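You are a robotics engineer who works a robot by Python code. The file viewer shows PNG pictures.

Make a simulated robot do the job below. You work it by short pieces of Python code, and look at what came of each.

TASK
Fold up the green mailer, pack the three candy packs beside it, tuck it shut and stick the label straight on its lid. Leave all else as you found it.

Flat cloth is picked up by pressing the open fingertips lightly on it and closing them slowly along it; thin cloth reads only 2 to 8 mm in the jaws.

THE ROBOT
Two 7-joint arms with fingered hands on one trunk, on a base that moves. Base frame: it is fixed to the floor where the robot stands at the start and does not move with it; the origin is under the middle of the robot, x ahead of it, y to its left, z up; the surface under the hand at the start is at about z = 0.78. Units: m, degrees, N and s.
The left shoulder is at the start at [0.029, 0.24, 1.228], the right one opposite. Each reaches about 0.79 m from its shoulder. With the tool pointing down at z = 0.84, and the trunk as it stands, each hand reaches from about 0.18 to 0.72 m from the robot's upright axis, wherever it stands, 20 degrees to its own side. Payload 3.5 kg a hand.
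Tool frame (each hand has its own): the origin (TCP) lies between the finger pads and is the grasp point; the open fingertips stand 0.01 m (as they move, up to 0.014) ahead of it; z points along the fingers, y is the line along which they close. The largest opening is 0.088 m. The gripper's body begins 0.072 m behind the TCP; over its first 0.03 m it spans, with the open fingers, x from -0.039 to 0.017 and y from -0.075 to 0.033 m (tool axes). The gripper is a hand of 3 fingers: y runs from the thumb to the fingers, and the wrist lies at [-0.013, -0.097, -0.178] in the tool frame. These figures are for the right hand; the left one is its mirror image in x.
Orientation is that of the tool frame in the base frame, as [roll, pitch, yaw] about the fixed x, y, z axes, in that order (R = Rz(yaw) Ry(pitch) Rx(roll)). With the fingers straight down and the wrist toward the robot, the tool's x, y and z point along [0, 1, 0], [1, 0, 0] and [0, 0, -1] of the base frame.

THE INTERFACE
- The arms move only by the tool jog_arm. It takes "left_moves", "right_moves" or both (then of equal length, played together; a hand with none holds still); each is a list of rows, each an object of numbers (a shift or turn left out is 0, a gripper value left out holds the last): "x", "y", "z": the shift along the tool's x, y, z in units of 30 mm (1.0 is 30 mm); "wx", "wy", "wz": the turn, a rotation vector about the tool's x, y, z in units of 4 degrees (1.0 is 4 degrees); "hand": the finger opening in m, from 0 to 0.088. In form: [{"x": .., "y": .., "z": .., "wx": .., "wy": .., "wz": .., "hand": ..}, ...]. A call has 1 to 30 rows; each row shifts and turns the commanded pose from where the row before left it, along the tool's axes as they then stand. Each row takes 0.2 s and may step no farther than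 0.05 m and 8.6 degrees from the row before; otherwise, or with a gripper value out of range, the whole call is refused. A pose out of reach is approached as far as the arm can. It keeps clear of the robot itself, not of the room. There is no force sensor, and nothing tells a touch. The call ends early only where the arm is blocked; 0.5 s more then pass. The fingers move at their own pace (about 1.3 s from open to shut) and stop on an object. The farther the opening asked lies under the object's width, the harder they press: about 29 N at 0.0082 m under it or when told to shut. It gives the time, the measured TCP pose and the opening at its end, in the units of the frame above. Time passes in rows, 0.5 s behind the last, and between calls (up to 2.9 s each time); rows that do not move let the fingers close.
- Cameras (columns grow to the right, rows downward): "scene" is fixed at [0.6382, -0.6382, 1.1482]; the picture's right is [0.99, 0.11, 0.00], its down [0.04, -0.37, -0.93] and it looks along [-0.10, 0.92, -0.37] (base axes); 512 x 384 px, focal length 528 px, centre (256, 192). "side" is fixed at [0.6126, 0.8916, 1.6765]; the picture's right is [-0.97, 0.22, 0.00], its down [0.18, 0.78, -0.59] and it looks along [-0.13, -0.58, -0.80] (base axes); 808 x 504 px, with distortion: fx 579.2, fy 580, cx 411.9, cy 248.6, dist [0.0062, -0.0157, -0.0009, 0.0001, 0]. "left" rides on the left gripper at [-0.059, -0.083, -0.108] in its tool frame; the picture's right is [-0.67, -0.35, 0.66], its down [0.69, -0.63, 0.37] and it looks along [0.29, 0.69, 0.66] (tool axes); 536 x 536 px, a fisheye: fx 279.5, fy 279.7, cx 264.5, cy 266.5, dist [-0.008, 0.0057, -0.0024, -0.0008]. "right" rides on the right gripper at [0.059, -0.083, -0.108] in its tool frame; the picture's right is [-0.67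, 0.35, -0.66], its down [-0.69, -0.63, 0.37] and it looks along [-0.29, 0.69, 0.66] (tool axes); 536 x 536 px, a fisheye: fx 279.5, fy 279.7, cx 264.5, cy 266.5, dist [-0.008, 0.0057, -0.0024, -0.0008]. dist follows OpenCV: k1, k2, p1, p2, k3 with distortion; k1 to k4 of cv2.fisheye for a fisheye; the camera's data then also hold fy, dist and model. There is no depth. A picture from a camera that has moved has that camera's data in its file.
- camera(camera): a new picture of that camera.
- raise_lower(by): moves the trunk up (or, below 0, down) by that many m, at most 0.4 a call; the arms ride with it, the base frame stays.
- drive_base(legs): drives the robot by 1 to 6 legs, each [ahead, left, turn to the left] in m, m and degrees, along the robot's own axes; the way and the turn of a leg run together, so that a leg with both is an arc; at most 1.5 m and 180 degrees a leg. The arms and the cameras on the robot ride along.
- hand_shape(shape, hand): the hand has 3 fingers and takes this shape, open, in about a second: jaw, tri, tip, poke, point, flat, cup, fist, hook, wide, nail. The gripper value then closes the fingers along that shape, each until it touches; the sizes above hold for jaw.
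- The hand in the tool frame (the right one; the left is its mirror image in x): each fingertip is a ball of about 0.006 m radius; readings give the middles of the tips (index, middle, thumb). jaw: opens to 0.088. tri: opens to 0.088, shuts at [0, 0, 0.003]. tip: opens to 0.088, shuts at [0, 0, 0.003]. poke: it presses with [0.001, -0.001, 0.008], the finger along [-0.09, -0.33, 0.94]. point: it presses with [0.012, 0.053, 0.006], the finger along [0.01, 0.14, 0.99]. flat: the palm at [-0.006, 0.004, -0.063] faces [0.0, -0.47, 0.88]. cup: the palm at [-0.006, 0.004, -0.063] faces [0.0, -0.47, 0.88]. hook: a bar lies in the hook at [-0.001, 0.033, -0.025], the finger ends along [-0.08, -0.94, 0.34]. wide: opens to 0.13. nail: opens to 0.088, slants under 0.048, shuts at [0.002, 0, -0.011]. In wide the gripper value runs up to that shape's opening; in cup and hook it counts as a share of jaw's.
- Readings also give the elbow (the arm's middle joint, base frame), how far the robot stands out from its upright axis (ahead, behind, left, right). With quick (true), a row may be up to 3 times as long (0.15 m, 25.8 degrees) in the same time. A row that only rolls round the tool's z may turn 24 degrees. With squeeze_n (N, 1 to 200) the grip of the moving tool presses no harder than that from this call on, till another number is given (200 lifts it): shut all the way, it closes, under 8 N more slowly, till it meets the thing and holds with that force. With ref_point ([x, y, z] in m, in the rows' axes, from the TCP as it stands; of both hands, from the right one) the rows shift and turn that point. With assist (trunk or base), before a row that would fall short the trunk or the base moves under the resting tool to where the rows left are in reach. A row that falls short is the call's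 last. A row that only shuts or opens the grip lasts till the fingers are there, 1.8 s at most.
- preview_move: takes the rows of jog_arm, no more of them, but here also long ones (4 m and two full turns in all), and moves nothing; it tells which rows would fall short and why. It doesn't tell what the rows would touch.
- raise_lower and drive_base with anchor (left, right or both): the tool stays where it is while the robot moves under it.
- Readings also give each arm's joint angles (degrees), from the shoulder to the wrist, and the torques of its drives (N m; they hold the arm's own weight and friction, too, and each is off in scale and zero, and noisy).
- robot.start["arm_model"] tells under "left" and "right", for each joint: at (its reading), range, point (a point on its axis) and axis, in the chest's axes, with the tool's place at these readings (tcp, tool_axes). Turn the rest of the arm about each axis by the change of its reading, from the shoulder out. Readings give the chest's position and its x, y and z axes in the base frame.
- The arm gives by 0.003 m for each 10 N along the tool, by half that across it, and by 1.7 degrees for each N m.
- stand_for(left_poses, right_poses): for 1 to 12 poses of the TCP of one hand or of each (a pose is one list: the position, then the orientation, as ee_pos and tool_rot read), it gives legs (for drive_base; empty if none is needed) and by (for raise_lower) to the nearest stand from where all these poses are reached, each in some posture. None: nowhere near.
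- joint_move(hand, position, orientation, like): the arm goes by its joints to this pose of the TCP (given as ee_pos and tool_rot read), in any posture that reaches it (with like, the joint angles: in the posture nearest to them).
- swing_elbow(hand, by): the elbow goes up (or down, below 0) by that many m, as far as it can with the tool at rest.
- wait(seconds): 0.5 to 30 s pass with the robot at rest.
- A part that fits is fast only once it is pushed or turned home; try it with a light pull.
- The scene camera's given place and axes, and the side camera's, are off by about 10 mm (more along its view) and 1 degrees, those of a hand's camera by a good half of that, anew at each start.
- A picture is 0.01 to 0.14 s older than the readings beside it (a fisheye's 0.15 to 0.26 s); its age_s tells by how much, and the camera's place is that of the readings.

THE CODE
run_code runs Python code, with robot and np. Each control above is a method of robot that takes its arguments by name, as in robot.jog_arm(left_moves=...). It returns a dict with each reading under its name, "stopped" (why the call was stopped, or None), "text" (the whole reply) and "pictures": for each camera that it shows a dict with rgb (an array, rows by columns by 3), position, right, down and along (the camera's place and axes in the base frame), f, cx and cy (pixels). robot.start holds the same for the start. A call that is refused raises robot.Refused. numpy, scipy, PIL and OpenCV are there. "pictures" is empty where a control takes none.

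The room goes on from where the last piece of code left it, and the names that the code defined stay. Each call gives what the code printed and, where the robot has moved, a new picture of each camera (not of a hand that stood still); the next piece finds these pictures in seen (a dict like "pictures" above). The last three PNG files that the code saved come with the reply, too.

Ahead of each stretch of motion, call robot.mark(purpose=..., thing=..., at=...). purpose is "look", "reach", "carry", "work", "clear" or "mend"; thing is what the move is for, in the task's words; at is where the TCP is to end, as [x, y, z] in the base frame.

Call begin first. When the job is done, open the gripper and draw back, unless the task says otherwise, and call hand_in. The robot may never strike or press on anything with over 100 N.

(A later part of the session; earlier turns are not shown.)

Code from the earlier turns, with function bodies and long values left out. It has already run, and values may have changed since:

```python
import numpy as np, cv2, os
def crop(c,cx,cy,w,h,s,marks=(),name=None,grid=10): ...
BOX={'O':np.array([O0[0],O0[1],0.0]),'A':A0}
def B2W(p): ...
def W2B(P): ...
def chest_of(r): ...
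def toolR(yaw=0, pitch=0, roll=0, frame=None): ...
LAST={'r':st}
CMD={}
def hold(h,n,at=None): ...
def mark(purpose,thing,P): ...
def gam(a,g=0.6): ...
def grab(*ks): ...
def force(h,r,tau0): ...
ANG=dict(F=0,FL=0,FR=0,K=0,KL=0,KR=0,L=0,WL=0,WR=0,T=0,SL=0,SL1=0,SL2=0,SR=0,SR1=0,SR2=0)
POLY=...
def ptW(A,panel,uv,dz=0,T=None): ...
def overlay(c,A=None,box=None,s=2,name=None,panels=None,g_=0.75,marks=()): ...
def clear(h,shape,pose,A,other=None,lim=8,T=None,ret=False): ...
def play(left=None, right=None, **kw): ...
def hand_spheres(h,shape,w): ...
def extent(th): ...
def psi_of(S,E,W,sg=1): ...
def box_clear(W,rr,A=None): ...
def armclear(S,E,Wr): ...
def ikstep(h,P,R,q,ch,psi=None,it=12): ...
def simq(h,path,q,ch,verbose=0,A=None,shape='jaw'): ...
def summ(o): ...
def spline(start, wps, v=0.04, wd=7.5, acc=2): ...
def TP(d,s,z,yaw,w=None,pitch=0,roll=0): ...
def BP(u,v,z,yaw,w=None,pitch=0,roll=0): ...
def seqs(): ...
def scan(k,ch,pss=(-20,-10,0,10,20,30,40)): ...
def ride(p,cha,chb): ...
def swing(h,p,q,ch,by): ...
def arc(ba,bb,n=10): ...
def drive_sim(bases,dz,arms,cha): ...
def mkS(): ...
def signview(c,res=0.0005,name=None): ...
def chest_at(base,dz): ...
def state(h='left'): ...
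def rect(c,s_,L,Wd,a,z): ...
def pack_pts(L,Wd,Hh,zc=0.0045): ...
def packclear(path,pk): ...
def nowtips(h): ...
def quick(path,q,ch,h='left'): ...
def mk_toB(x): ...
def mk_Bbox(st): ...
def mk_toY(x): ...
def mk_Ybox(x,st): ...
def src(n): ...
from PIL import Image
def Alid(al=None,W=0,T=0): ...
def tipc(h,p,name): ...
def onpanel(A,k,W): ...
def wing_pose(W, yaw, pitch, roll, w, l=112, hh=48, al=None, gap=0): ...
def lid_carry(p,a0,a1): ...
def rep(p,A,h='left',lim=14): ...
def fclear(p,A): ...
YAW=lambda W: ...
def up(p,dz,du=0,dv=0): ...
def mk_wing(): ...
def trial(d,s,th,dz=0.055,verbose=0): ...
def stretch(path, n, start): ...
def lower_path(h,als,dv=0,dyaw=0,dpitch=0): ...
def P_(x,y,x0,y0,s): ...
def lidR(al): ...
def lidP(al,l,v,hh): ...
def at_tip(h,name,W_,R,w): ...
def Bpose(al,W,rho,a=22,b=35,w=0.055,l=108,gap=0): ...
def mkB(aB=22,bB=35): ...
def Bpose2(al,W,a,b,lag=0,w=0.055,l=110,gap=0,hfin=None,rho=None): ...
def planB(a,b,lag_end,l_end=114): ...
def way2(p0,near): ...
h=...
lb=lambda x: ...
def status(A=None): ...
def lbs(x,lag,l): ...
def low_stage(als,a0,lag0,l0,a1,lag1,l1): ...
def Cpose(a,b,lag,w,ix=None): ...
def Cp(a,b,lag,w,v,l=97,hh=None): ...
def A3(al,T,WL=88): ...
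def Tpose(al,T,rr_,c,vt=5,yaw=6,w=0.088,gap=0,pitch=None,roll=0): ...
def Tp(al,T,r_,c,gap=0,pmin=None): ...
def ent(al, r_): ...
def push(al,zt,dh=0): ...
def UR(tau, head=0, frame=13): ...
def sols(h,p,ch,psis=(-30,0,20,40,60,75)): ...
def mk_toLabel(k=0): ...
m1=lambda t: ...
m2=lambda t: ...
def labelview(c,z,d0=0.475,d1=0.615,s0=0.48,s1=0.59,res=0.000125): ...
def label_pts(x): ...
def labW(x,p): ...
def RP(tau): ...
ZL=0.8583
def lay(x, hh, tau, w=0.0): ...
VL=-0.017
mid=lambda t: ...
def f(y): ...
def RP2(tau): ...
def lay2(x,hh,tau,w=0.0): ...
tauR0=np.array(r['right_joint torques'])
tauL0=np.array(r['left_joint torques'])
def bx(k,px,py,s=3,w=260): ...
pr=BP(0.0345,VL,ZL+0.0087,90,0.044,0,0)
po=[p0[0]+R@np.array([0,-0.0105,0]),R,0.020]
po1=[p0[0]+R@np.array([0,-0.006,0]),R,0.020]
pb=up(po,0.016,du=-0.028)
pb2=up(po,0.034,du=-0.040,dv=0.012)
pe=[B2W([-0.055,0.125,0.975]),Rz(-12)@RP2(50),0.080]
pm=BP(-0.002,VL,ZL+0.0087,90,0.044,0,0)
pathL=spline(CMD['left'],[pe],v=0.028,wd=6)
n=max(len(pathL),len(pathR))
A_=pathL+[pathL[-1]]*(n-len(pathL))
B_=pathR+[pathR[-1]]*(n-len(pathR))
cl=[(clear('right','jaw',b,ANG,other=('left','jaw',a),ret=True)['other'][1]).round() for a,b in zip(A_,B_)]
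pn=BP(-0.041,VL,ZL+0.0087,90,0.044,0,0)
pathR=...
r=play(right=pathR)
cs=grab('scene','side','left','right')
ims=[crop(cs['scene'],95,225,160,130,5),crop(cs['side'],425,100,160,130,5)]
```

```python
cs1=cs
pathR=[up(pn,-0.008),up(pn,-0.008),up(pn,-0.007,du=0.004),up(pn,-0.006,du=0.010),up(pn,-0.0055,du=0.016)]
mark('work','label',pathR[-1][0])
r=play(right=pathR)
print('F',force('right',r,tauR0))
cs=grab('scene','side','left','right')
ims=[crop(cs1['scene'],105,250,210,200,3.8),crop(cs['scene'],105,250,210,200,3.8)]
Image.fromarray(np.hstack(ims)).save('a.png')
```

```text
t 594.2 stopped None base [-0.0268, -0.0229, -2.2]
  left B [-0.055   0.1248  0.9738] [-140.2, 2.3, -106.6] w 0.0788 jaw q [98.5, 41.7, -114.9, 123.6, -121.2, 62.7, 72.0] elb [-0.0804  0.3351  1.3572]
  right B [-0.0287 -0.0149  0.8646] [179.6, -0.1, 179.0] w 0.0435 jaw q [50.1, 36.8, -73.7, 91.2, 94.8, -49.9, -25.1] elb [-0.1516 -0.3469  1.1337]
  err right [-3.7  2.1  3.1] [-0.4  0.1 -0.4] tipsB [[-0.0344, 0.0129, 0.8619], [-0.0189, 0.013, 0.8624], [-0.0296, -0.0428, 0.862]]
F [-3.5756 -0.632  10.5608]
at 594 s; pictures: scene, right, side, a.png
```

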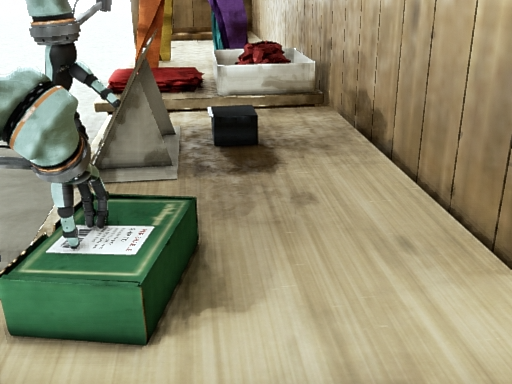

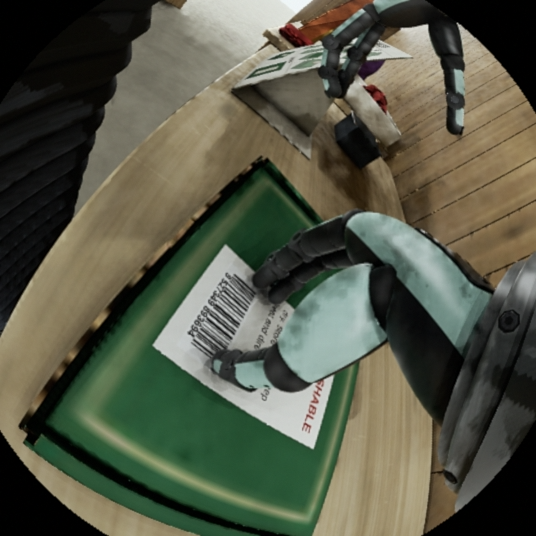

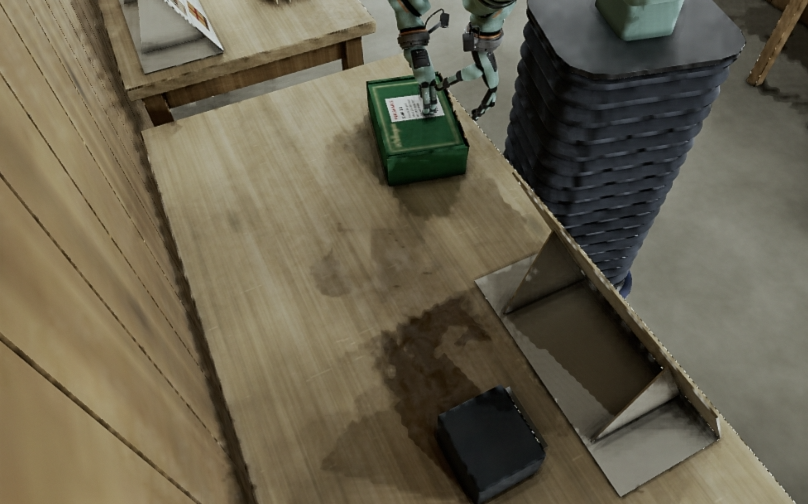

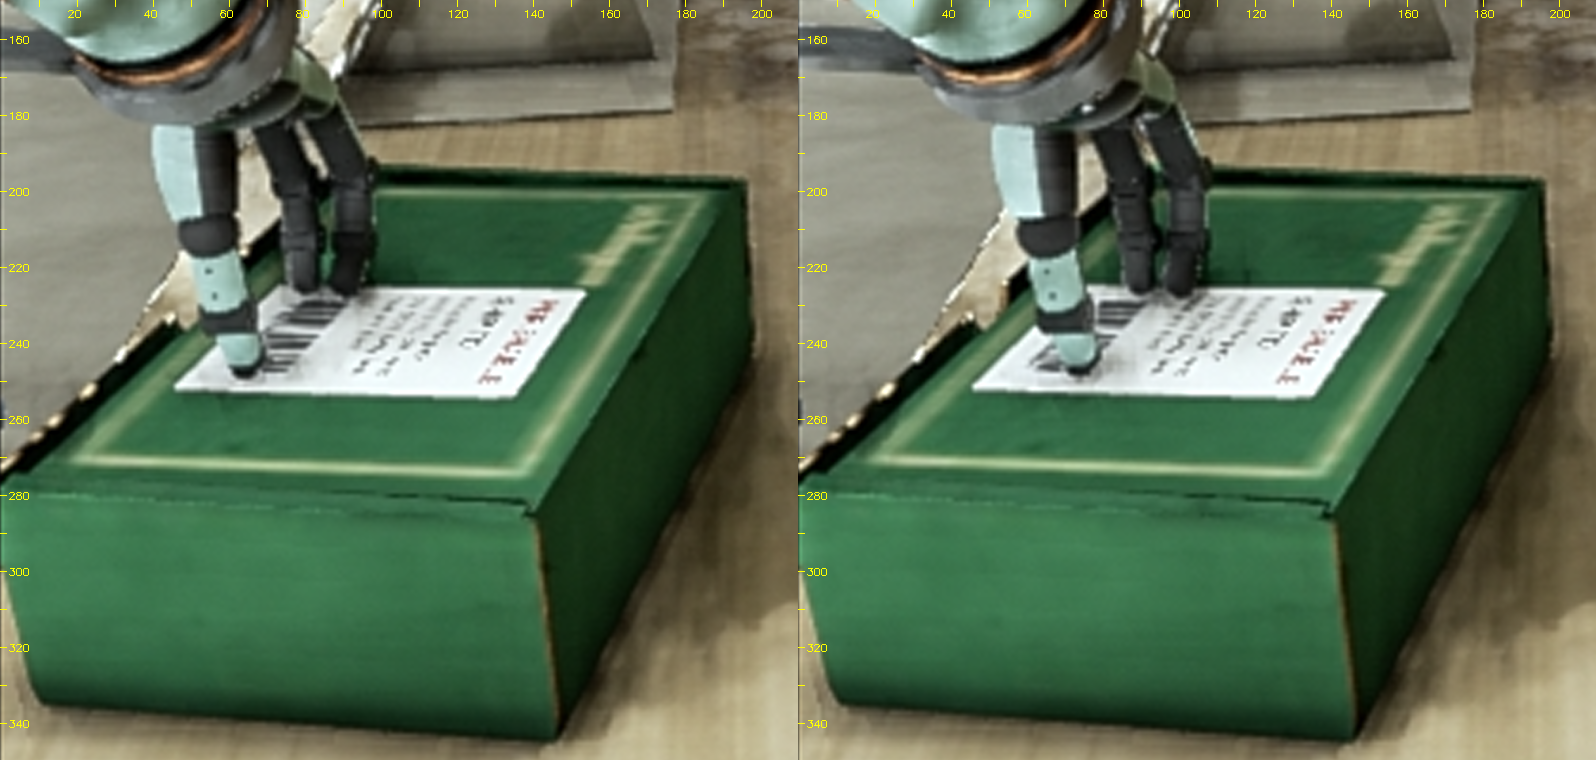

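```python
pf=BP(0.041,VL-0.001,ZL+0.0087-0.0062,90,0.044,0,0)
stroke=spline(CMD['right'],[pf],v=0.009,wd=5,acc=1)+[pf]
fin=BP(0.0,-0.16,0.99,70,0.088,6,0)
ret=spline(pf,[up(pf,0.022,du=-0.003),[B2W([0.028,-0.055,0.935]),toolR(85,2,0),0.062],fin],v=0.03,wd=6,acc=2)
for p in ret:
    if W2B(p[0])[2]<0.884: p[2]=0.044
o=simq('right',stroke+ret,np.array(r['right_joint angles']),chest_of(r),A=ANG); print(summ(o),min(x['hbody'] for x in o),len(stroke),len(ret))
print([np.round(W2B(p[0]),3).tolist()+[round(p[2],3)] for p in ret])
mark('work','label',pf[0])
r=play(right=stroke)
print('F',force('right',r,tauR0))
if r['stopped'] is None:
    mark('clear','label',fin[0])
    r=play(right=ret,left=[[CMD['left'][0],CMD['left'][1],0.088]])
cs=grab('scene','side','left','right')
ims=[crop(cs['scene'],105,255,210,200,3.8),crop(cs['side'],418,128,140,133.4,5.7)]
h=min(i.shape[0] for i in ims)
Image.fromarray(np.hstack([i[:h] for i in ims])).save('a.png')
```

```text
e=0 asign=457 abox=138 hsign=358 hdisp=601 hbox=-5 dq=7 lim=33 psi[-13,2] |q6|>=44 127.26559962312307 10 9
[[0.04, -0.018, 0.872, 0.044], [0.036, -0.02, 0.893, 0.047], [0.032, -0.036, 0.917, 0.055], [0.027, -0.057, 0.937, 0.063], [0.022, -0.078, 0.953, 0.069], [0.016, -0.101, 0.968, 0.075], [0.009, -0.127, 0.98, 0.081], [0.003, -0.149, 0.987, 0.086], [0.0, -0.16, 0.99, 0.088]]
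t 596.5 stopped None base [-0.0268, -0.0229, -2.2]
  left B [-0.0553  0.125   0.9739] [-140.2, 2.3, -106.6] w 0.0788 jaw q [98.5, 41.7, -114.9, 123.5, -121.1, 62.7, 71.9] elb [-0.0804  0.3351  1.3572]
  right B [ 0.0399 -0.0154  0.8663] [179.2, 0.0, 179.2] w 0.0446 jaw q [53.2, 30.1, -68.7, 72.9, 108.0, -56.0, -39.7] elb [-0.1374 -0.3099  1.1312]
  err right [-1.1  2.6  5.5] [-0.8  0.  -0.6] tipsB [[0.0341, 0.0124, 0.8638], [0.0485, 0.0139, 0.8638], [0.039, -0.0448, 0.8627]]
F [-3.6971  1.0046 13.8292]
t 599.2 stopped None base [-0.0268, -0.0229, -2.2]
  left B [-0.0553  0.125   0.9735] [-140.2, 2.4, -106.4] w 0.0879 jaw q [98.7, 42.0, -114.9, 124.1, -121.5, 62.8, 72.4] elb [-0.0831  0.3377  1.3567]
  right B [ 0.0001 -0.1612  0.9912] [173.9, -0.4, 159.0] w 0.082 jaw q [47.4, 69.5, -61.6, 112.0, 106.4, -44.4, -19.1] elb [-0.224  -0.4744  1.2274]
  err left [-0.3  0.  -1.5] [-0.1  0.1 -0.1] tipsB [[-0.0889, 0.1418, 0.9402], [-0.0922, 0.1257, 0.9387], [-0.018, 0.1137, 1.006]]
  err right [ 0.1 -1.2  1.2] [-0.1  0.4 -0.3] tipsB [[0.0114, -0.1141, 0.9925], [0.0258, -0.1166, 0.992], [-0.0172, -0.2078, 0.9848]]
Traceback (most recent call last):
  File "code292", line 17, in <module>
    ims=[crop(cs['scene'],105,255,210,200,3.8),crop(cs['side'],418,128,140,133.4,5.7)]
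                                               ~~~~^^^^^^^^^^^^^^^^^^^^^^^^^^^^^^^^^^
  File "code3", line 14, in crop
    for v in range((y0//grid+1)*grid,y0+h,grid):
             ~~~~~^^^^^^^^^^^^^^^^^^^^^^^^^^^^^
TypeError: 'float' object cannot be interpreted as an integer
at 599 s; pictures: scene, right, left, side
```

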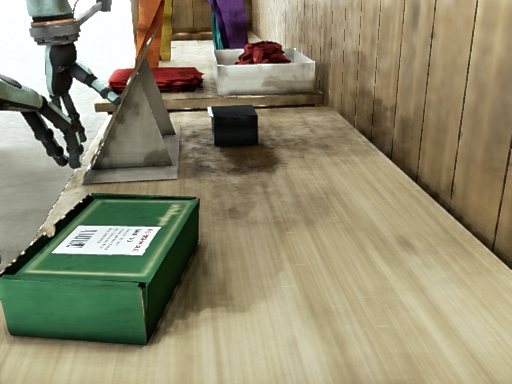

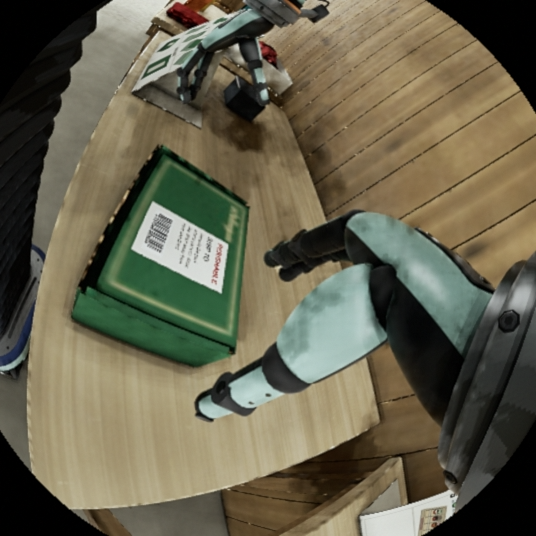

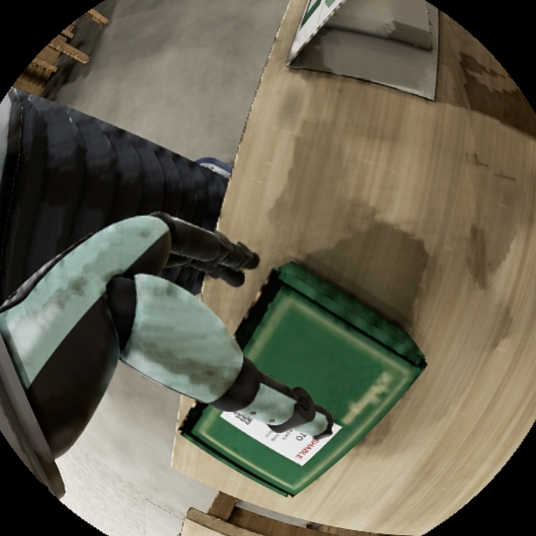

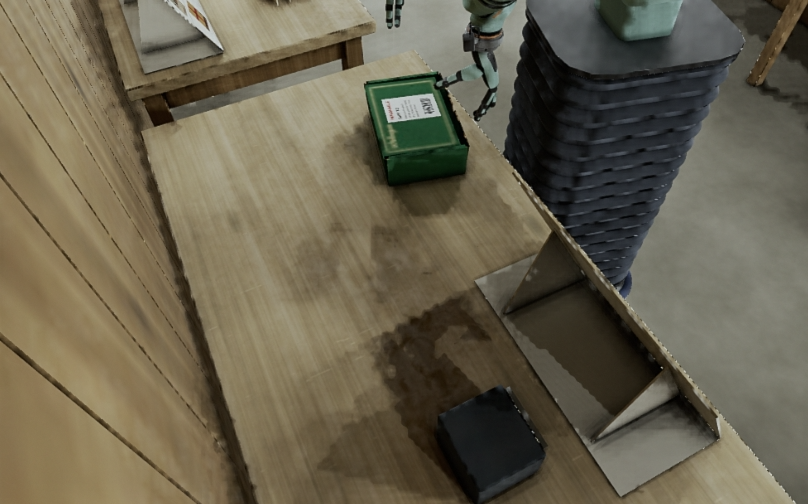

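```python
cs=grab('scene','side','left','right')
ims=[crop(cs1['scene'],105,255,210,200,3.8),crop(cs['scene'],105,255,210,200,3.8)]
Image.fromarray(np.hstack(ims)).save('a.png')
ims=[crop(cs1['side'],418,128,140,134,5.7),crop(cs['side'],418,128,140,134,5.7)]
Image.fromarray(np.hstack(ims)).save('b.png')
ims=[gam(crop(cs['right'],160,255,240,260,3.3,grid=20),0.7) if 1 else 0,gam(crop(cs['left'],300,375,260,260,3.3,grid=20),0.7)]
Image.fromarray(np.hstack(ims)).save('c.png')
print(POLY)
```

```text
{'B': [(-81, -125), (81, -125), (81, 125), (-81, 125)], 'F': [(-81, -122), (-155.5, -122), (-155.5, -10), (-146, -4), (-146, 4), (-155.5, 10), (-155.5, 122), (-81, 122)], 'K': [(81, -122), (157, -122), (157, 122), (81, 122)], 'L': [(157, -113), (315, -113), (315, 113), (157, 113)], 'T': [(315, -109), (368, -109), (380, -104), (385, -92), (385, 92), (380, 104), (368, 109), (315, 109)], 'FL': [(-84, 122), (-84, 199), (-137, 199), (-150, 175), (-153, 122)], 'KL': [(84, 122), (84, 199), (138, 199), (151, 175), (155, 122)], 'WL': [(159, 113), (162, 125), (180, 149), (203, 166), (228, 180), (286, 180), (309, 113)], 'SL': [(-82, 125), (-82, 199), (82, 199), (82, 125)], 'SL1': [(-78, 199), (-78, 206), (79, 206), (79, 199)], 'SL2': [(-78, 206), (-75, 279), (76, 279), (79, 206)], 'FR': [(-84, -122), (-84, -199), (-137, -199), (-150, -175), (-153, -122)], 'KR': [(84, -122), (84, -199), (138, -199), (151, -175), (155, -122)], 'WR': [(159, -113), (162, -125), (180, -149), (203, -166), (228, -180), (286, -180), (309, -113)], 'SR': [(-82, -125), (-82, -199), (82, -199), (82, -125)], 'SR1': [(-78, -199), (-78, -206), (79, -206), (79, -199)], 'SR2': [(-78, -206), (-75, -279), (76, -279), (79, -206)]}
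at 599 s; pictures: a.png, b.png, c.png
```

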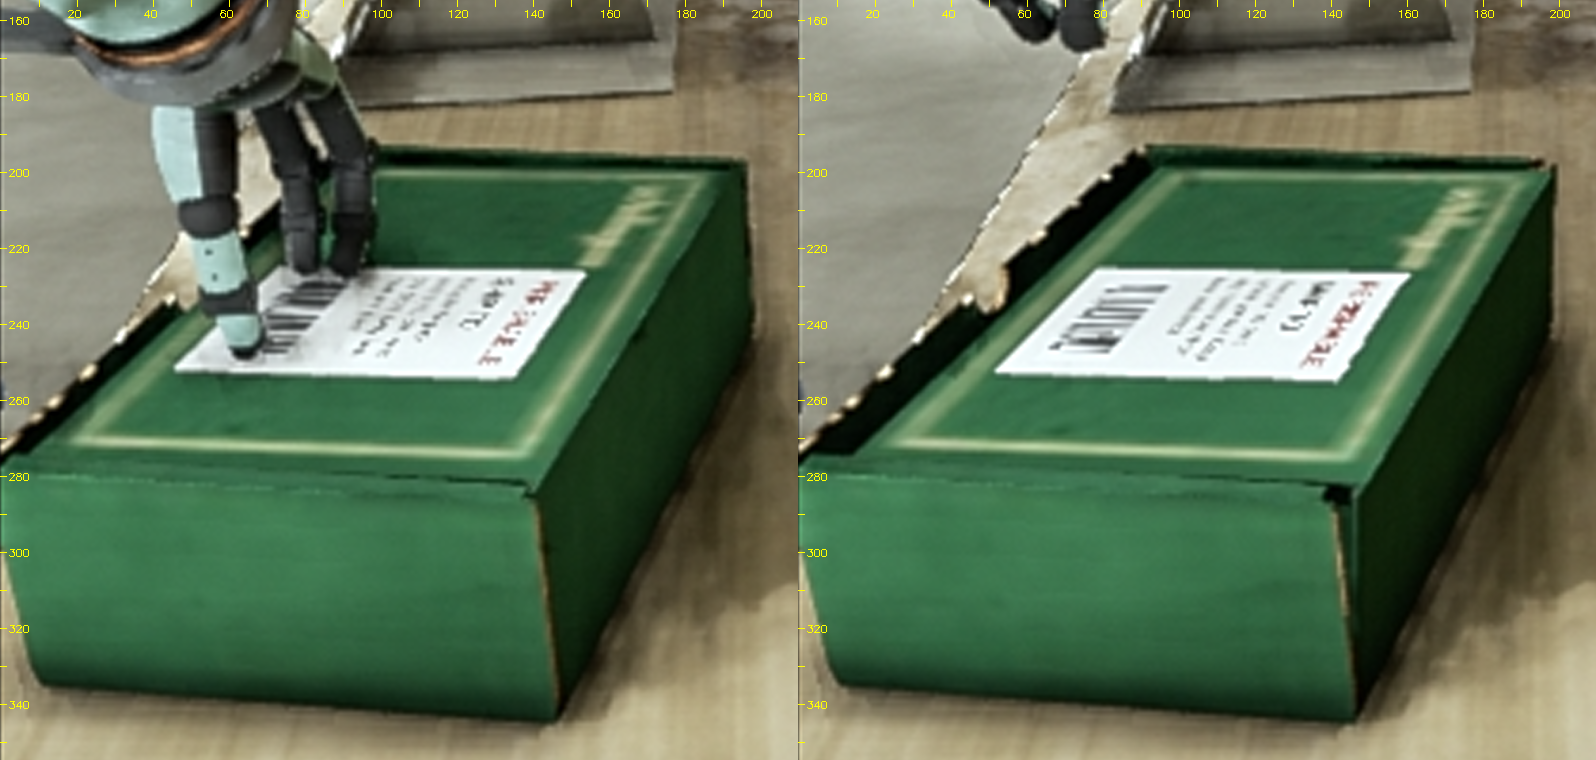

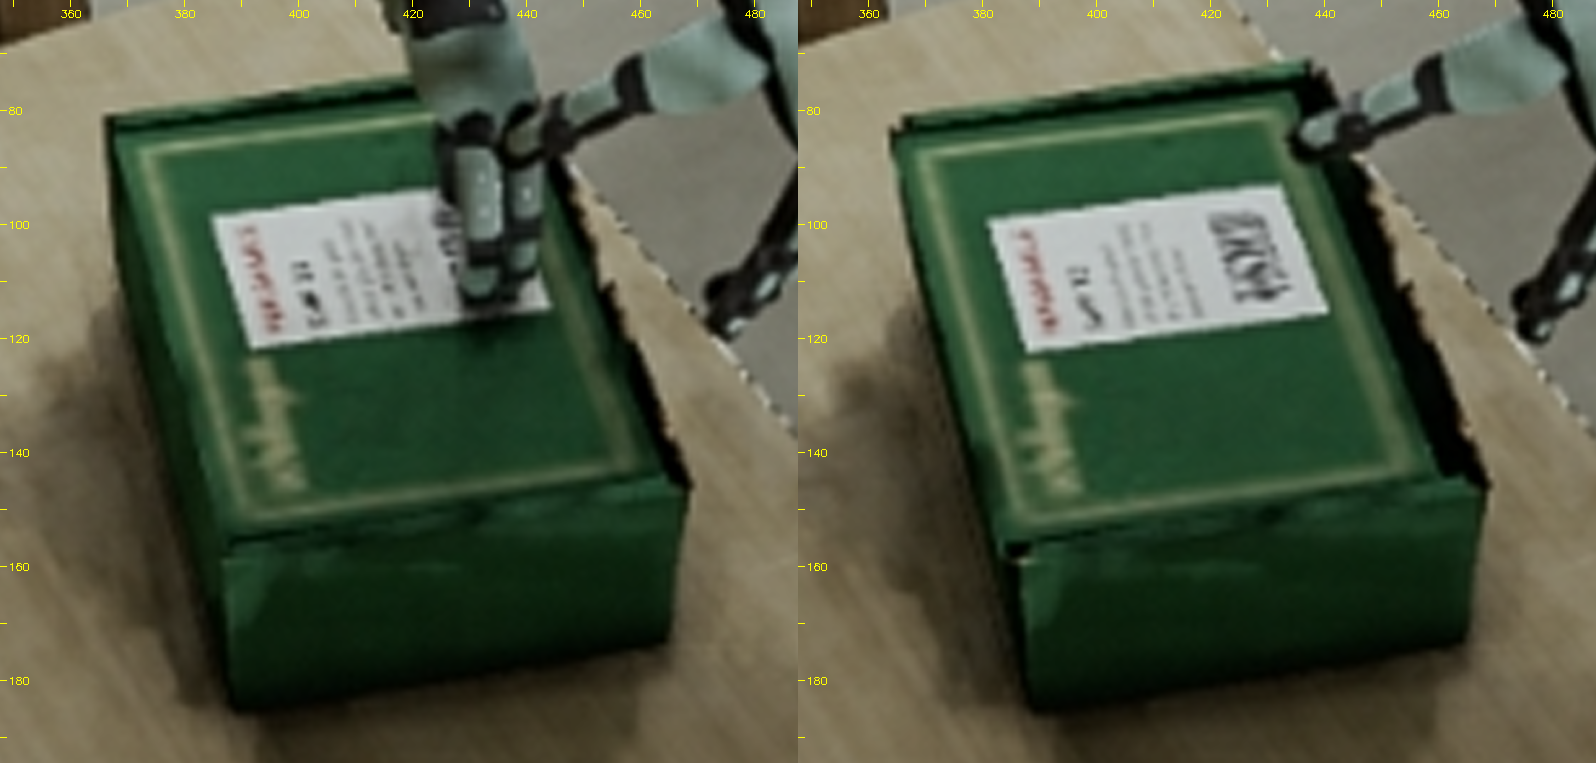

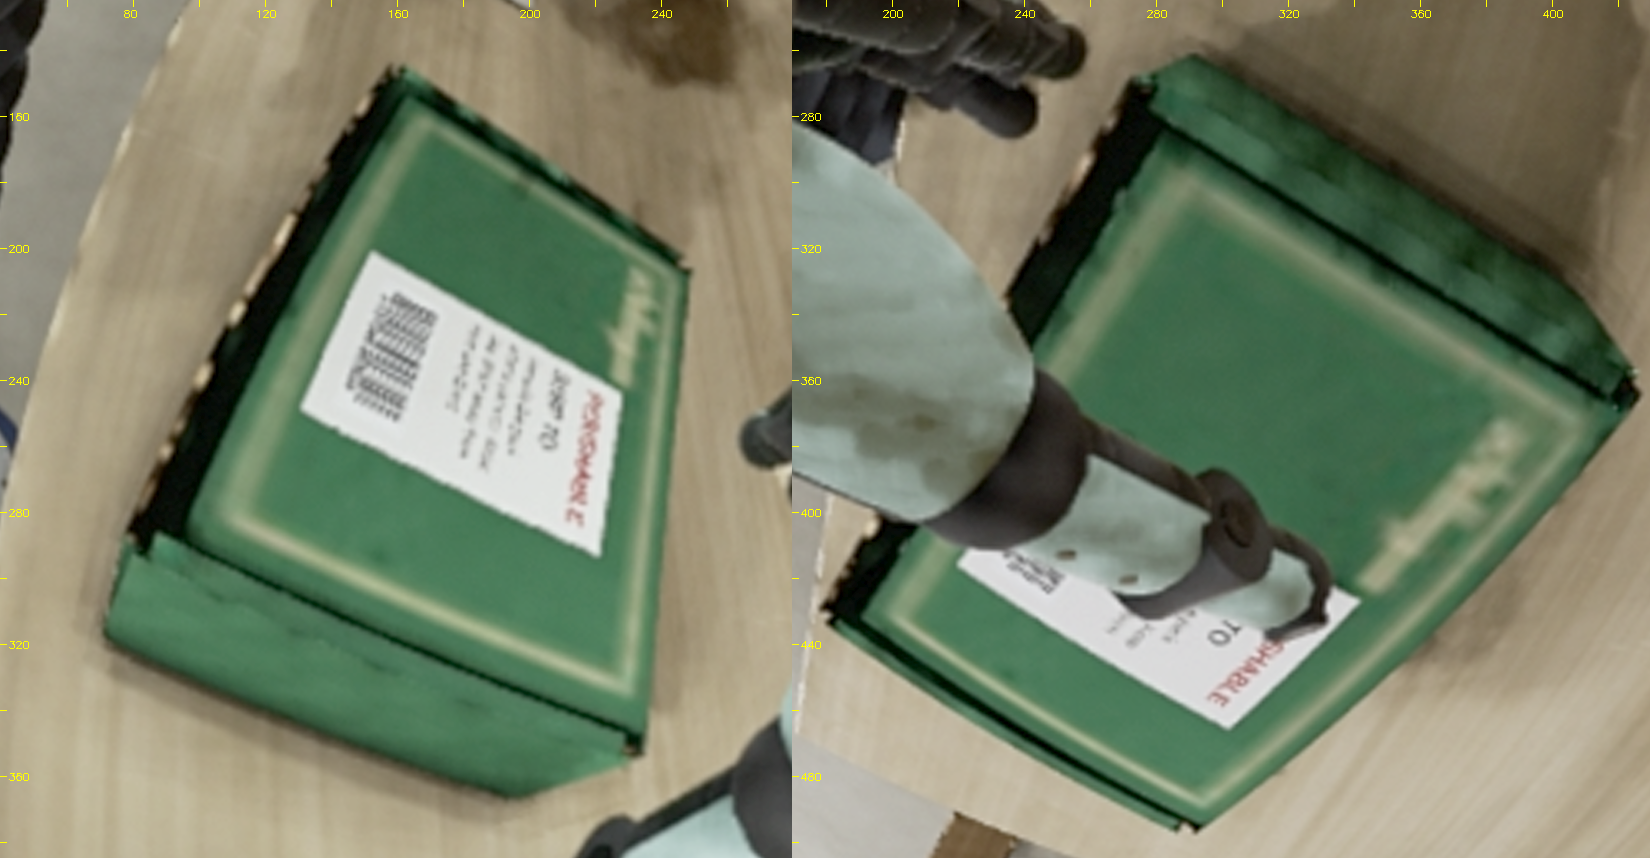

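```python
ANG0=dict(ANG)
A2=dict(ANG); A2['K']=84.3; A2['L']=96.3
ims=[overlay(cs['scene'],A2,box=(0,170,210,360),s=3.8,panels=['F','K','L']),overlay(cs['side'],A2,box=(350,62,490,190),s=5.6,panels=['F','K','L'])]
h=min(i.shape[0] for i in ims); Image.fromarray(np.hstack([i[:h] for i in ims])).save('a.png')
ims=[overlay(cs['right'],A2,box=(50,130,280,380),s=3.3,panels=['F','K','L']),overlay(cs['left'],A2,box=(170,250,440,500),s=3.3,panels=['F','K','L'])]
h=min(i.shape[0] for i in ims); Image.fromarray(np.hstack([i[:h] for i in ims])).save('b.png')
for k,pts in (('K',[(157,0),(145,0)]),('F',[(-155.5,30),(-145,30)]),('L',[(315,0)])):
    print(k,np.round(W2B(ptW(A2,k,np.array(pts,float)))*1000,1).tolist())
r=LAST['r']; print(r['left_fingertips'],r['right_fingertips'],r['right_gripper_width'],CMD['right'][2])
for h in ('left','right'):
    n,Cn,rr=hand_spheres(h,'jaw',0.088); print(h,[(a,np.round(b*1000).tolist(),round(c*1000,1)) for a,b,c in zip(n,Cn,rr)][:30])
```

```text
K [[88.5, 0.0, 857.4], [87.4, 0.0, 845.5]]
F [[-86.0, 30.0, 856.1], [-85.3, 30.0, 845.7]]
L [-69.4, 0.0, 855.8]
[[-0.0061, 0.0497, 0.0023], [0.0103, 0.0495, 0.0035], [-0.0001, -0.0508, 0.0]] [[0.0051, 0.048, 0.0039], [-0.0093, 0.0504, 0.0045], [0.0006, -0.0501, 0.0011]] 0.082 0.088
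left [(np.str_('thumb0'), [-0.0, -50.0, 1.0], np.float64(6.5)), (np.str_('thumb0'), [-0.0, -48.0, -4.0], np.float64(6.7)), (np.str_('thumb0'), [-0.0, -47.0, -9.0], np.float64(6.8)), (np.str_('thumb0'), [-0.0, -45.0, -14.0], np.float64(7.0)), (np.str_('thumb1'), [-0.0, -45.0, -14.0], np.float64(7.0)), (np.str_('thumb1'), [-1.0, -42.0, -23.0], np.float64(7.7)), (np.str_('thumb1'), [-1.0, -39.0, -33.0], np.float64(8.3)), (np.str_('thumb1'), [-2.0, -36.0, -42.0], np.float64(9.0)), (np.str_('thumb2'), [-2.0, -36.0, -42.0], np.float64(9.0)), (np.str_('thumb2'), [-3.0, -32.0, -50.0], np.float64(10.3)), (np.str_('thumb2'), [-3.0, -29.0, -57.0], np.float64(11.7)), (np.str_('thumb2'), [-4.0, -25.0, -65.0], np.float64(13.0)), (np.str_('index0'), [-5.0, 49.0, 2.0], np.float64(5.7)), (np.str_('index0'), [-5.0, 48.0, -2.0], np.float64(5.8)), (np.str_('index0'), [-6.0, 48.0, -7.0], np.float64(5.9)), (np.str_('index0'), [-6.0, 47.0, -11.0], np.float64(6.0)), (np.str_('index1'), [-6.0, 47.0, -11.0], np.float64(6.0)), (np.str_('index1'), [-7.0, 46.0, -19.0], np.float64(6.3)), (np.str_('index1'), [-7.0, 45.0, -27.0], np.float64(6.7)), (np.str_('index1'), [-8.0, 44.0, -35.0], np.float64(7.0)), (np.str_('index2'), [-8.0, 44.0, -35.0], np.float64(7.0)), (np.str_('index2'), [-9.0, 39.0, -45.0], np.float64(7.3)), (np.str_('index2'), [-9.0, 33.0, -56.0], np.float64(7.7)), (np.str_('index2'), [-10.0, 28.0, -66.0], np.float64(8.0)), (np.str_('middle0'), [9.0, 50.0, 3.0], np.float64(5.7)), (np.str_('middle0'), [9.0, 50.0, -1.0], np.float64(5.8)), (np.str_('middle0'), [10.0, 51.0, -6.0], np.float64(5.9)), (np.str_('middle0'), [10.0, 51.0, -10.0], np.float64(6.0)), (np.str_('middle1'), [10.0, 51.0, -10.0], np.float64(6.0)), (np.str_('middle1'), [10.0, 50.0, -17.0], np.float64(6.3))]
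right [(np.str_('thumb0'), [0.0, -50.0, 1.0], np.float64(6.5)), (np.str_('thumb0'), [0.0, -48.0, -4.0], np.float64(6.7)), (np.str_('thumb0'), [0.0, -47.0, -9.0], np.float64(6.8)), (np.str_('thumb0'), [0.0, -45.0, -14.0], np.float64(7.0)), (np.str_('thumb1'), [0.0, -45.0, -14.0], np.float64(7.0)), (np.str_('thumb1'), [1.0, -42.0, -23.0], np.float64(7.7)), (np.str_('thumb1'), [1.0, -39.0, -33.0], np.float64(8.3)), (np.str_('thumb1'), [2.0, -36.0, -42.0], np.float64(9.0)), (np.str_('thumb2'), [2.0, -36.0, -42.0], np.float64(9.0)), (np.str_('thumb2'), [3.0, -32.0, -50.0], np.float64(10.3)), (np.str_('thumb2'), [3.0, -29.0, -57.0], np.float64(11.7)), (np.str_('thumb2'), [4.0, -25.0, -65.0], np.float64(13.0)), (np.str_('index0'), [5.0, 49.0, 2.0], np.float64(5.7)), (np.str_('index0'), [5.0, 48.0, -2.0], np.float64(5.8)), (np.str_('index0'), [6.0, 48.0, -7.0], np.float64(5.9)), (np.str_('index0'), [6.0, 47.0, -11.0], np.float64(6.0)), (np.str_('index1'), [6.0, 47.0, -11.0], np.float64(6.0)), (np.str_('index1'), [7.0, 46.0, -19.0], np.float64(6.3)), (np.str_('index1'), [7.0, 45.0, -27.0], np.float64(6.7)), (np.str_('index1'), [8.0, 44.0, -35.0], np.float64(7.0)), (np.str_('index2'), [8.0, 44.0, -35.0], np.float64(7.0)), (np.str_('index2'), [9.0, 39.0, -45.0], np.float64(7.3)), (np.str_('index2'), [9.0, 33.0, -56.0], np.float64(7.7)), (np.str_('index2'), [10.0, 28.0, -66.0], np.float64(8.0)), (np.str_('middle0'), [-9.0, 50.0, 3.0], np.float64(5.7)), (np.str_('middle0'), [-9.0, 50.0, -1.0], np.float64(5.8)), (np.str_('middle0'), [-10.0, 51.0, -6.0], np.float64(5.9)), (np.str_('middle0'), [-10.0, 51.0, -10.0], np.float64(6.0)), (np.str_('middle1'), [-10.0, 51.0, -10.0], np.float64(6.0)), (np.str_('middle1'), [-10.0, 50.0, -17.0], np.float64(6.3))]
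at 599 s; pictures: a.png, b.png
```

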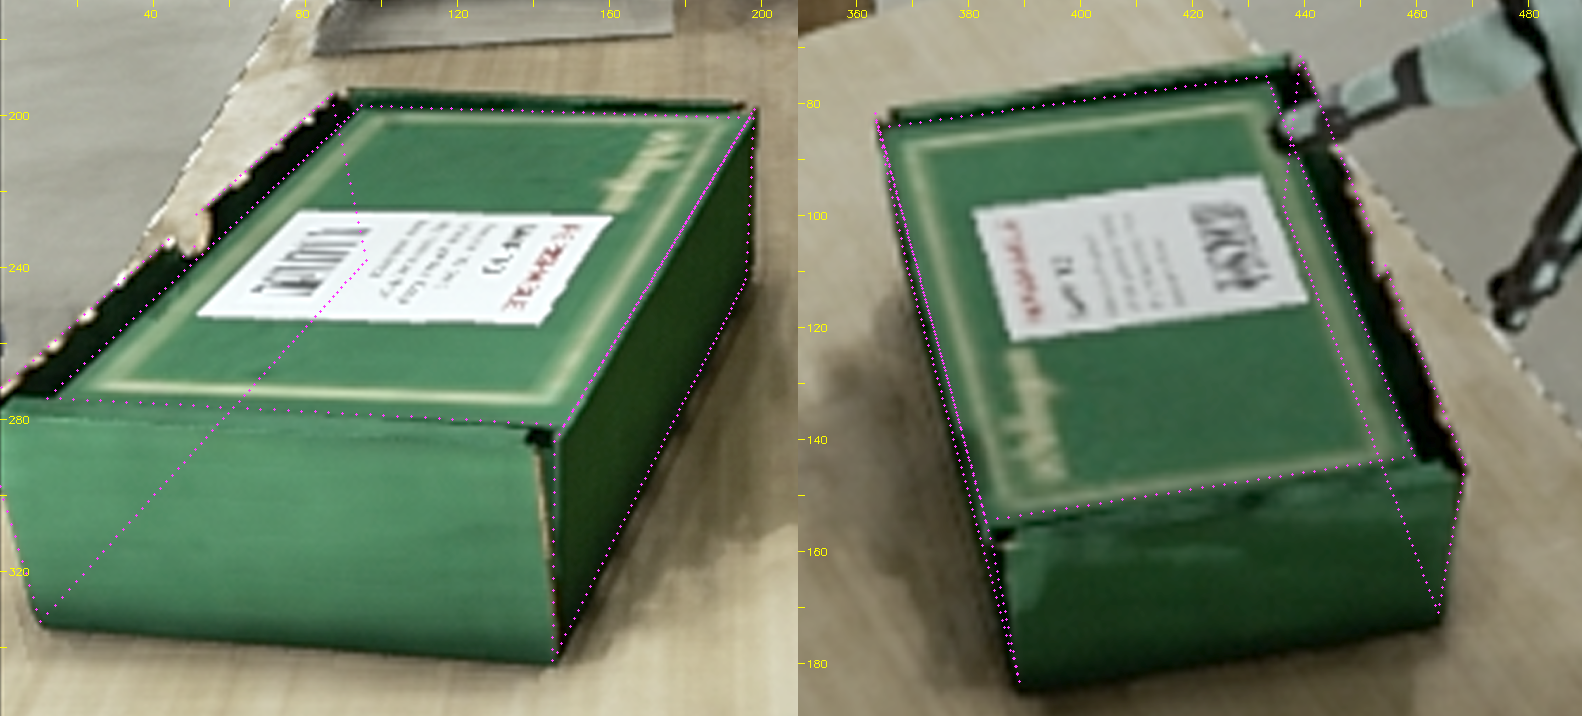

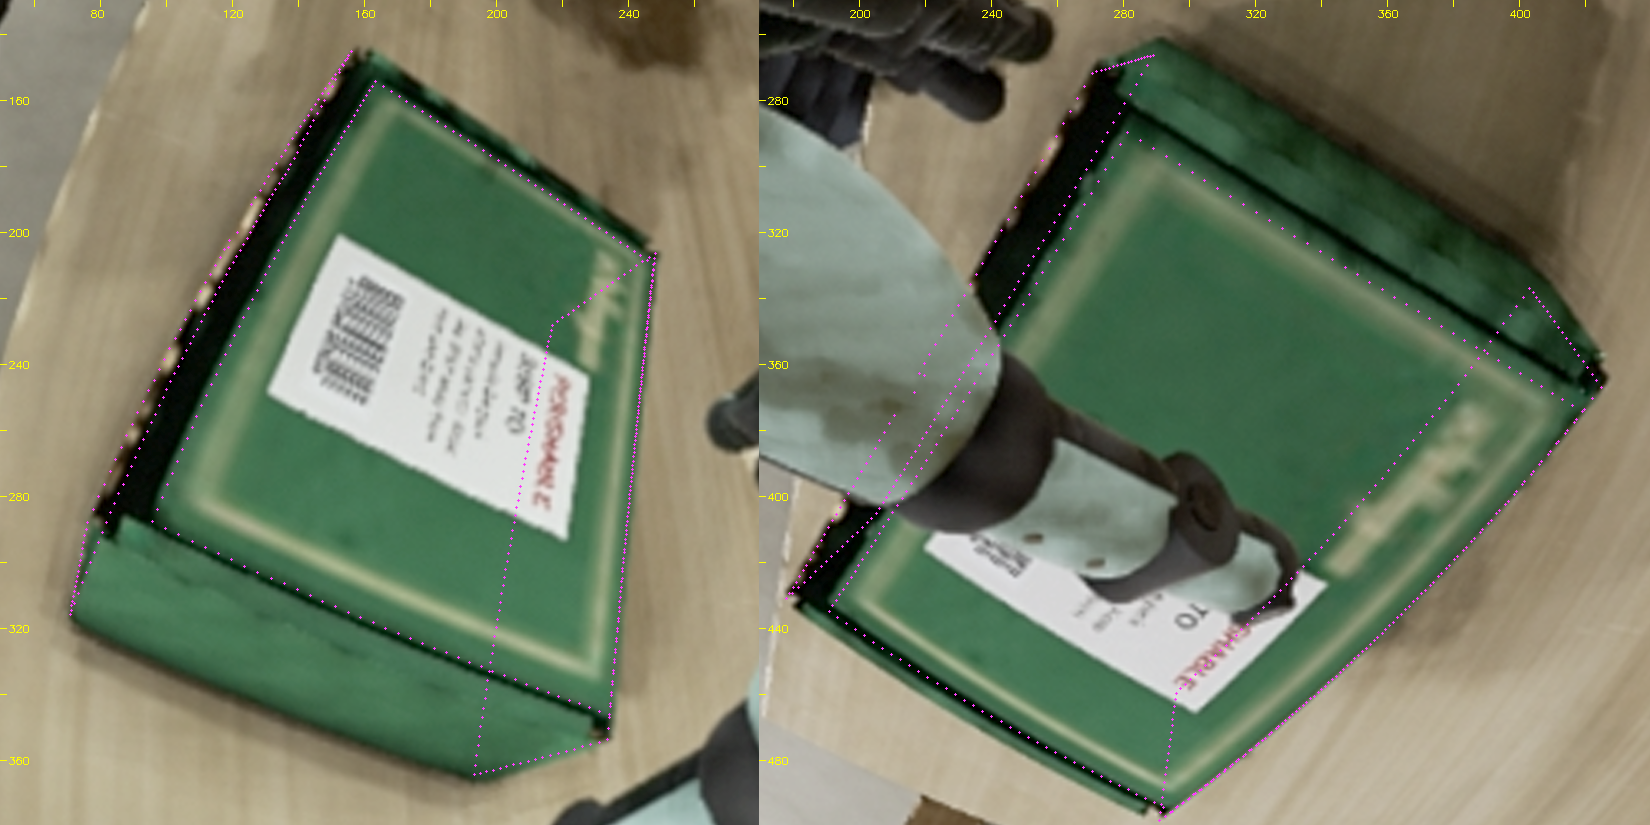

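```python
ANG=dict(A2)
RL=UR(52,frame=BOX['A'])
def Lp(u,v=0.040,z=0.843,w=0.088):
    n,Cn,rr=hand_spheres('left','jaw',w); c=(Cn[int(np.argmax(n=='index0'))]+Cn[int(np.argmax(n=='middle0'))])/2
    return [B2W([u,v,z])-RL@c,RL,w]
def Rp(u,v=0.025,z=0.8465): return BP(u,v,z,87.3,0.088,0,0)
print([np.round(W2B(tipc('left',Lp(-0.0924),n))*1000,1).tolist() for n in ('index','middle','thumb')],np.round(W2B(Lp(-0.0924)[0]),4))
print([np.round(W2B(tipc('right',Rp(0.0997),n))*1000,1).tolist() for n in ('index','middle','thumb')])
print(clear('left','jaw',Lp(-0.0924),ANG),'|',clear('right','jaw',Rp(0.0997),ANG))
aL=spline(CMD['left'],[Lp(-0.103,0.055,0.880),Lp(-0.100)],v=0.022,wd=5)
aR=spline(CMD['right'],[BP(0.095,-0.01,0.912,85,0.088,1,0),Rp(0.110,0.022,0.875),Rp(0.108)],v=0.036,wd=5)
n=max(len(aL),len(aR)); print(len(aL),len(aR))
aL=spline(CMD['left'],[Lp(-0.103,0.055,0.880),Lp(-0.100)],v=0.022*len(aL)/n*0.95,wd=5)
n=max(len(aL),len(aR)); A_=aL+[aL[-1]]*(n-len(aL)); B_=aR+[aR[-1]]*(n-len(aR))
for a,b in zip(A_,B_): print(np.round(W2B(a[0]),3),np.round(W2B(b[0]),3),clear('left','jaw',a,ANG,lim=15),'|',clear('right','jaw',b,ANG,other=('left','jaw',a),lim=15))
for h,p in (('left',aL+[Lp(-0.084)]),('right',aR+[Rp(0.088)])):
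    o=simq(h,p,np.array(r[h+'_joint angles']),chest_of(r),A=ANG); print(h,summ(o),round(min(x['hbody'] for x in o)),np.round(o[-1]['q']))
```

```text
[[-92.3, 47.0, 843.7], [-92.5, 33.0, 842.3], [-14.9, 42.0, 905.4]] [-0.0549  0.042   0.8754]
[[97.0, 74.2, 844.5], [111.0, 74.5, 843.5], [97.3, -24.9, 845.5]]
F:index0=-0 | K:index0=-0 L:index0=1
8 10
[-0.056  0.119  0.972] [ 0.008 -0.149  0.988]  | 
[-0.059  0.108  0.965] [ 0.023 -0.127  0.982]  | 
[-0.062  0.094  0.955] [ 0.042 -0.1    0.971]  | 
[-0.064  0.082  0.944] [ 0.058 -0.074  0.958]  | 
[-0.065  0.072  0.933] [ 0.073 -0.05   0.942]  | 
[-0.066  0.062  0.921] [ 0.086 -0.027  0.925]  | 
[-0.065  0.054  0.908] [ 0.098 -0.004  0.907]  | 
[-0.065  0.048  0.894] [0.109 0.019 0.883] F:middle0=10 | 
[-0.063  0.044  0.881] [0.11  0.024 0.86 ] F:index0=8 | K:thumb0=11 L:thumb0=12
[-0.063  0.042  0.875] [0.108 0.025 0.846] F:index0=8 | K:index0=8 L:index0=10
left e=0 asign=192 abox=176 hsign=201 hdisp=505 hbox=-5 dq=4 lim=21 psi[23,33] |q6|>=63 89 [  85.   22. -111.   99. -122.   63.   84.]
right e=0 asign=442 abox=124 hsign=339 hdisp=554 hbox=-6 dq=14 lim=33 psi[-20,1] |q6|>=46 185 [ 58.  15. -67.  48. 113. -57. -48.]
at 599 s; pictures: none, as the robot has not moved
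```

```python
mark('mend','green mailer',aR[-1][0])
r=play(left=aL,right=aR)
tauR0=np.array(r['right_joint torques']); tauL0=np.array(r['left_joint torques'])
cs=grab('scene','side','left','right')
ims=[overlay(cs['scene'],ANG,box=(0,160,210,350),s=3.8,panels=['F','K']),overlay(cs['side'],ANG,box=(350,62,490,190),s=5.6,panels=['F','K'])]
h=min(i.shape[0] for i in ims); Image.fromarray(np.hstack([i[:h] for i in ims])).save('a.png')
```

```text
t 602.3 stopped None base [-0.0268, -0.0229, -2.2]
  left B [-0.0636  0.0432  0.8756] [-141.9, -0.1, -91.0] w 0.0879 jaw q [84.7, 21.2, -111.4, 102.4, -124.9, 63.1, 89.0] elb [-0.071   0.255   1.2547]
  right B [0.1082 0.0244 0.8464] [-180.0, 0.0, 175.8] w 0.082 jaw q [59.9, 10.5, -62.8, 36.6, 115.0, -60.8, -54.2] elb [-0.1191 -0.2065  1.137 ]
  err left [-1.1  1.2  0.2] [ 0.1 -0.1 -0.3] tipsB [[-0.1013, 0.049, 0.8431], [-0.1003, 0.0326, 0.8423], [-0.0236, 0.0436, 0.9069]]
  err right [ 0.2 -0.6 -0.1] [0.  0.  0.1] tipsB [[0.1055, 0.0726, 0.8425], [0.12, 0.0742, 0.8419], [0.1051, -0.0256, 0.8453]]
at 602 s; pictures: scene, right, left, side, a.png
```

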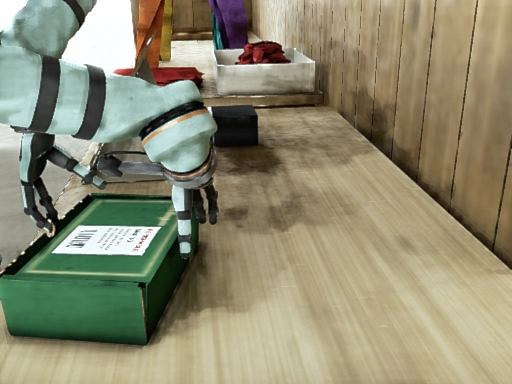

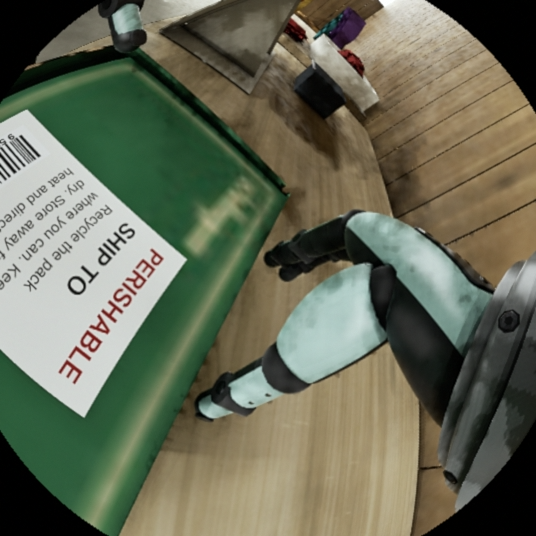

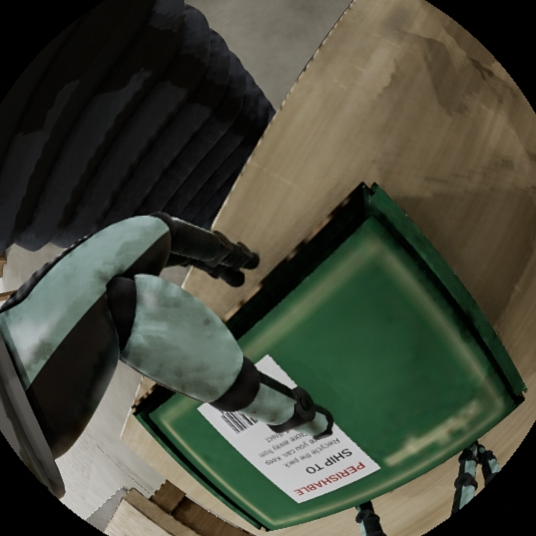

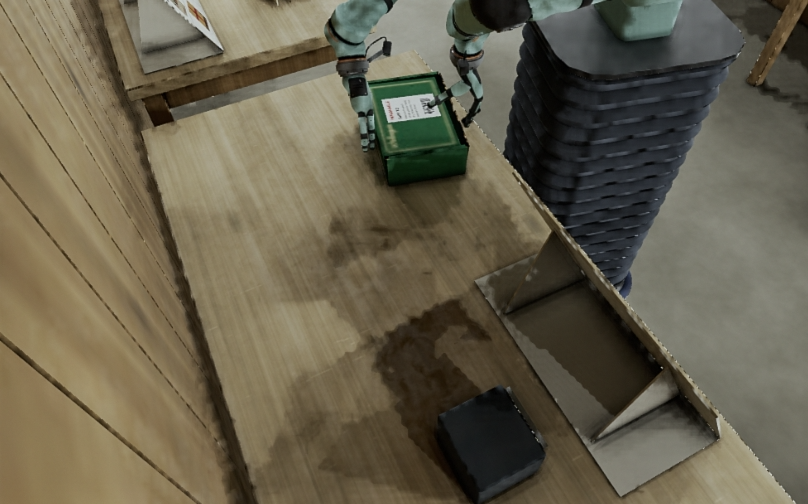

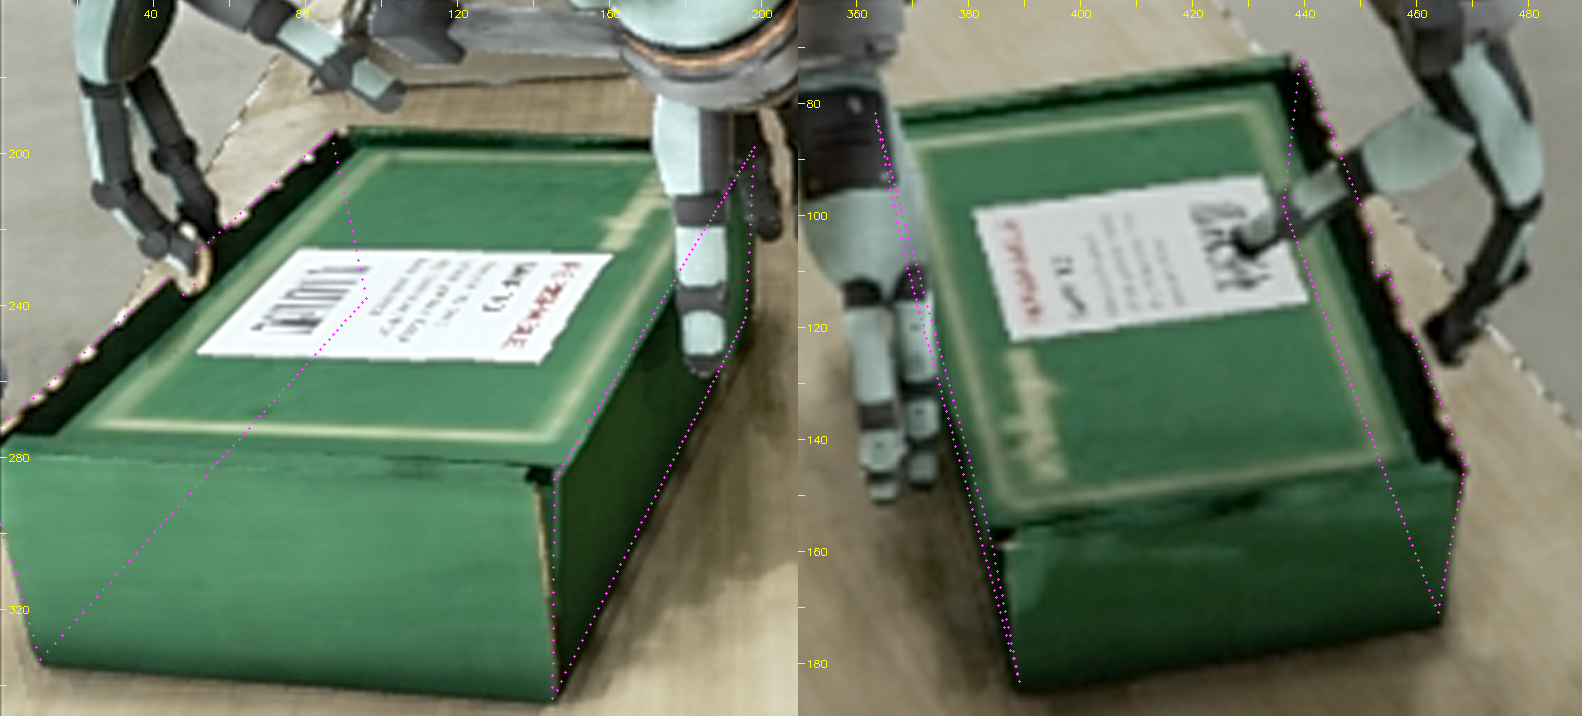

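```python
sL=[Lp(u) for u in (-0.096,-0.092,-0.089,-0.0865,-0.0845,-0.0835,-0.0835)]
sR=[Rp(u) for u in (0.104,0.0995,0.0955,0.092,0.089,0.087,0.087)]
mark('mend','green mailer',sR[-1][0])
r=play(left=sL,right=sR)
print('F',force('right',r,tauR0),force('left',r,tauL0))
cs=grab('scene','side','left','right')
A3=dict(ANG0); A3['F']=90; A3['K']=90; A3['L']=90.7
ims=[overlay(cs['scene'],A3,box=(0,160,210,350),s=3.8,panels=['F','K','L']),overlay(cs['side'],A3,box=(350,62,490,190),s=5.6,panels=['F','K','L'])]
h=min(i.shape[0] for i in ims); Image.fromarray(np.hstack([i[:h] for i in ims])).save('a.png')
```

```text
t 604.2 stopped None base [-0.0268, -0.0229, -2.2]
  left B [-0.0491  0.0425  0.8756] [-142.6, 0.0, -91.1] w 0.088 jaw q [84.6, 21.6, -110.8, 99.5, -121.7, 62.6, 84.6] elb [-0.0719  0.2569  1.2521]
  right B [0.0894 0.0243 0.8478] [179.8, -0.1, 175.8] w 0.0828 jaw q [57.3, 15.5, -65.6, 48.7, 110.8, -57.6, -47.1] elb [-0.1225 -0.2316  1.127 ]
  err left [-3.1  0.5  0.2] [-0.6 -0.2 -0.2] tipsB [[-0.0874, 0.0478, 0.8435], [-0.0876, 0.0338, 0.8425], [-0.0087, 0.0428, 0.9065]]
  err right [ 2.4 -0.7  1.3] [-0.2  0.1  0.1] tipsB [[0.087, 0.0745, 0.8464], [0.1012, 0.0742, 0.8435], [0.0879, -0.0255, 0.8463]]
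F [ 5.3369 -0.9645  1.4763] [-6.3194 -0.0572  0.0448]
at 604 s; pictures: scene, right, left, side, a.png
```

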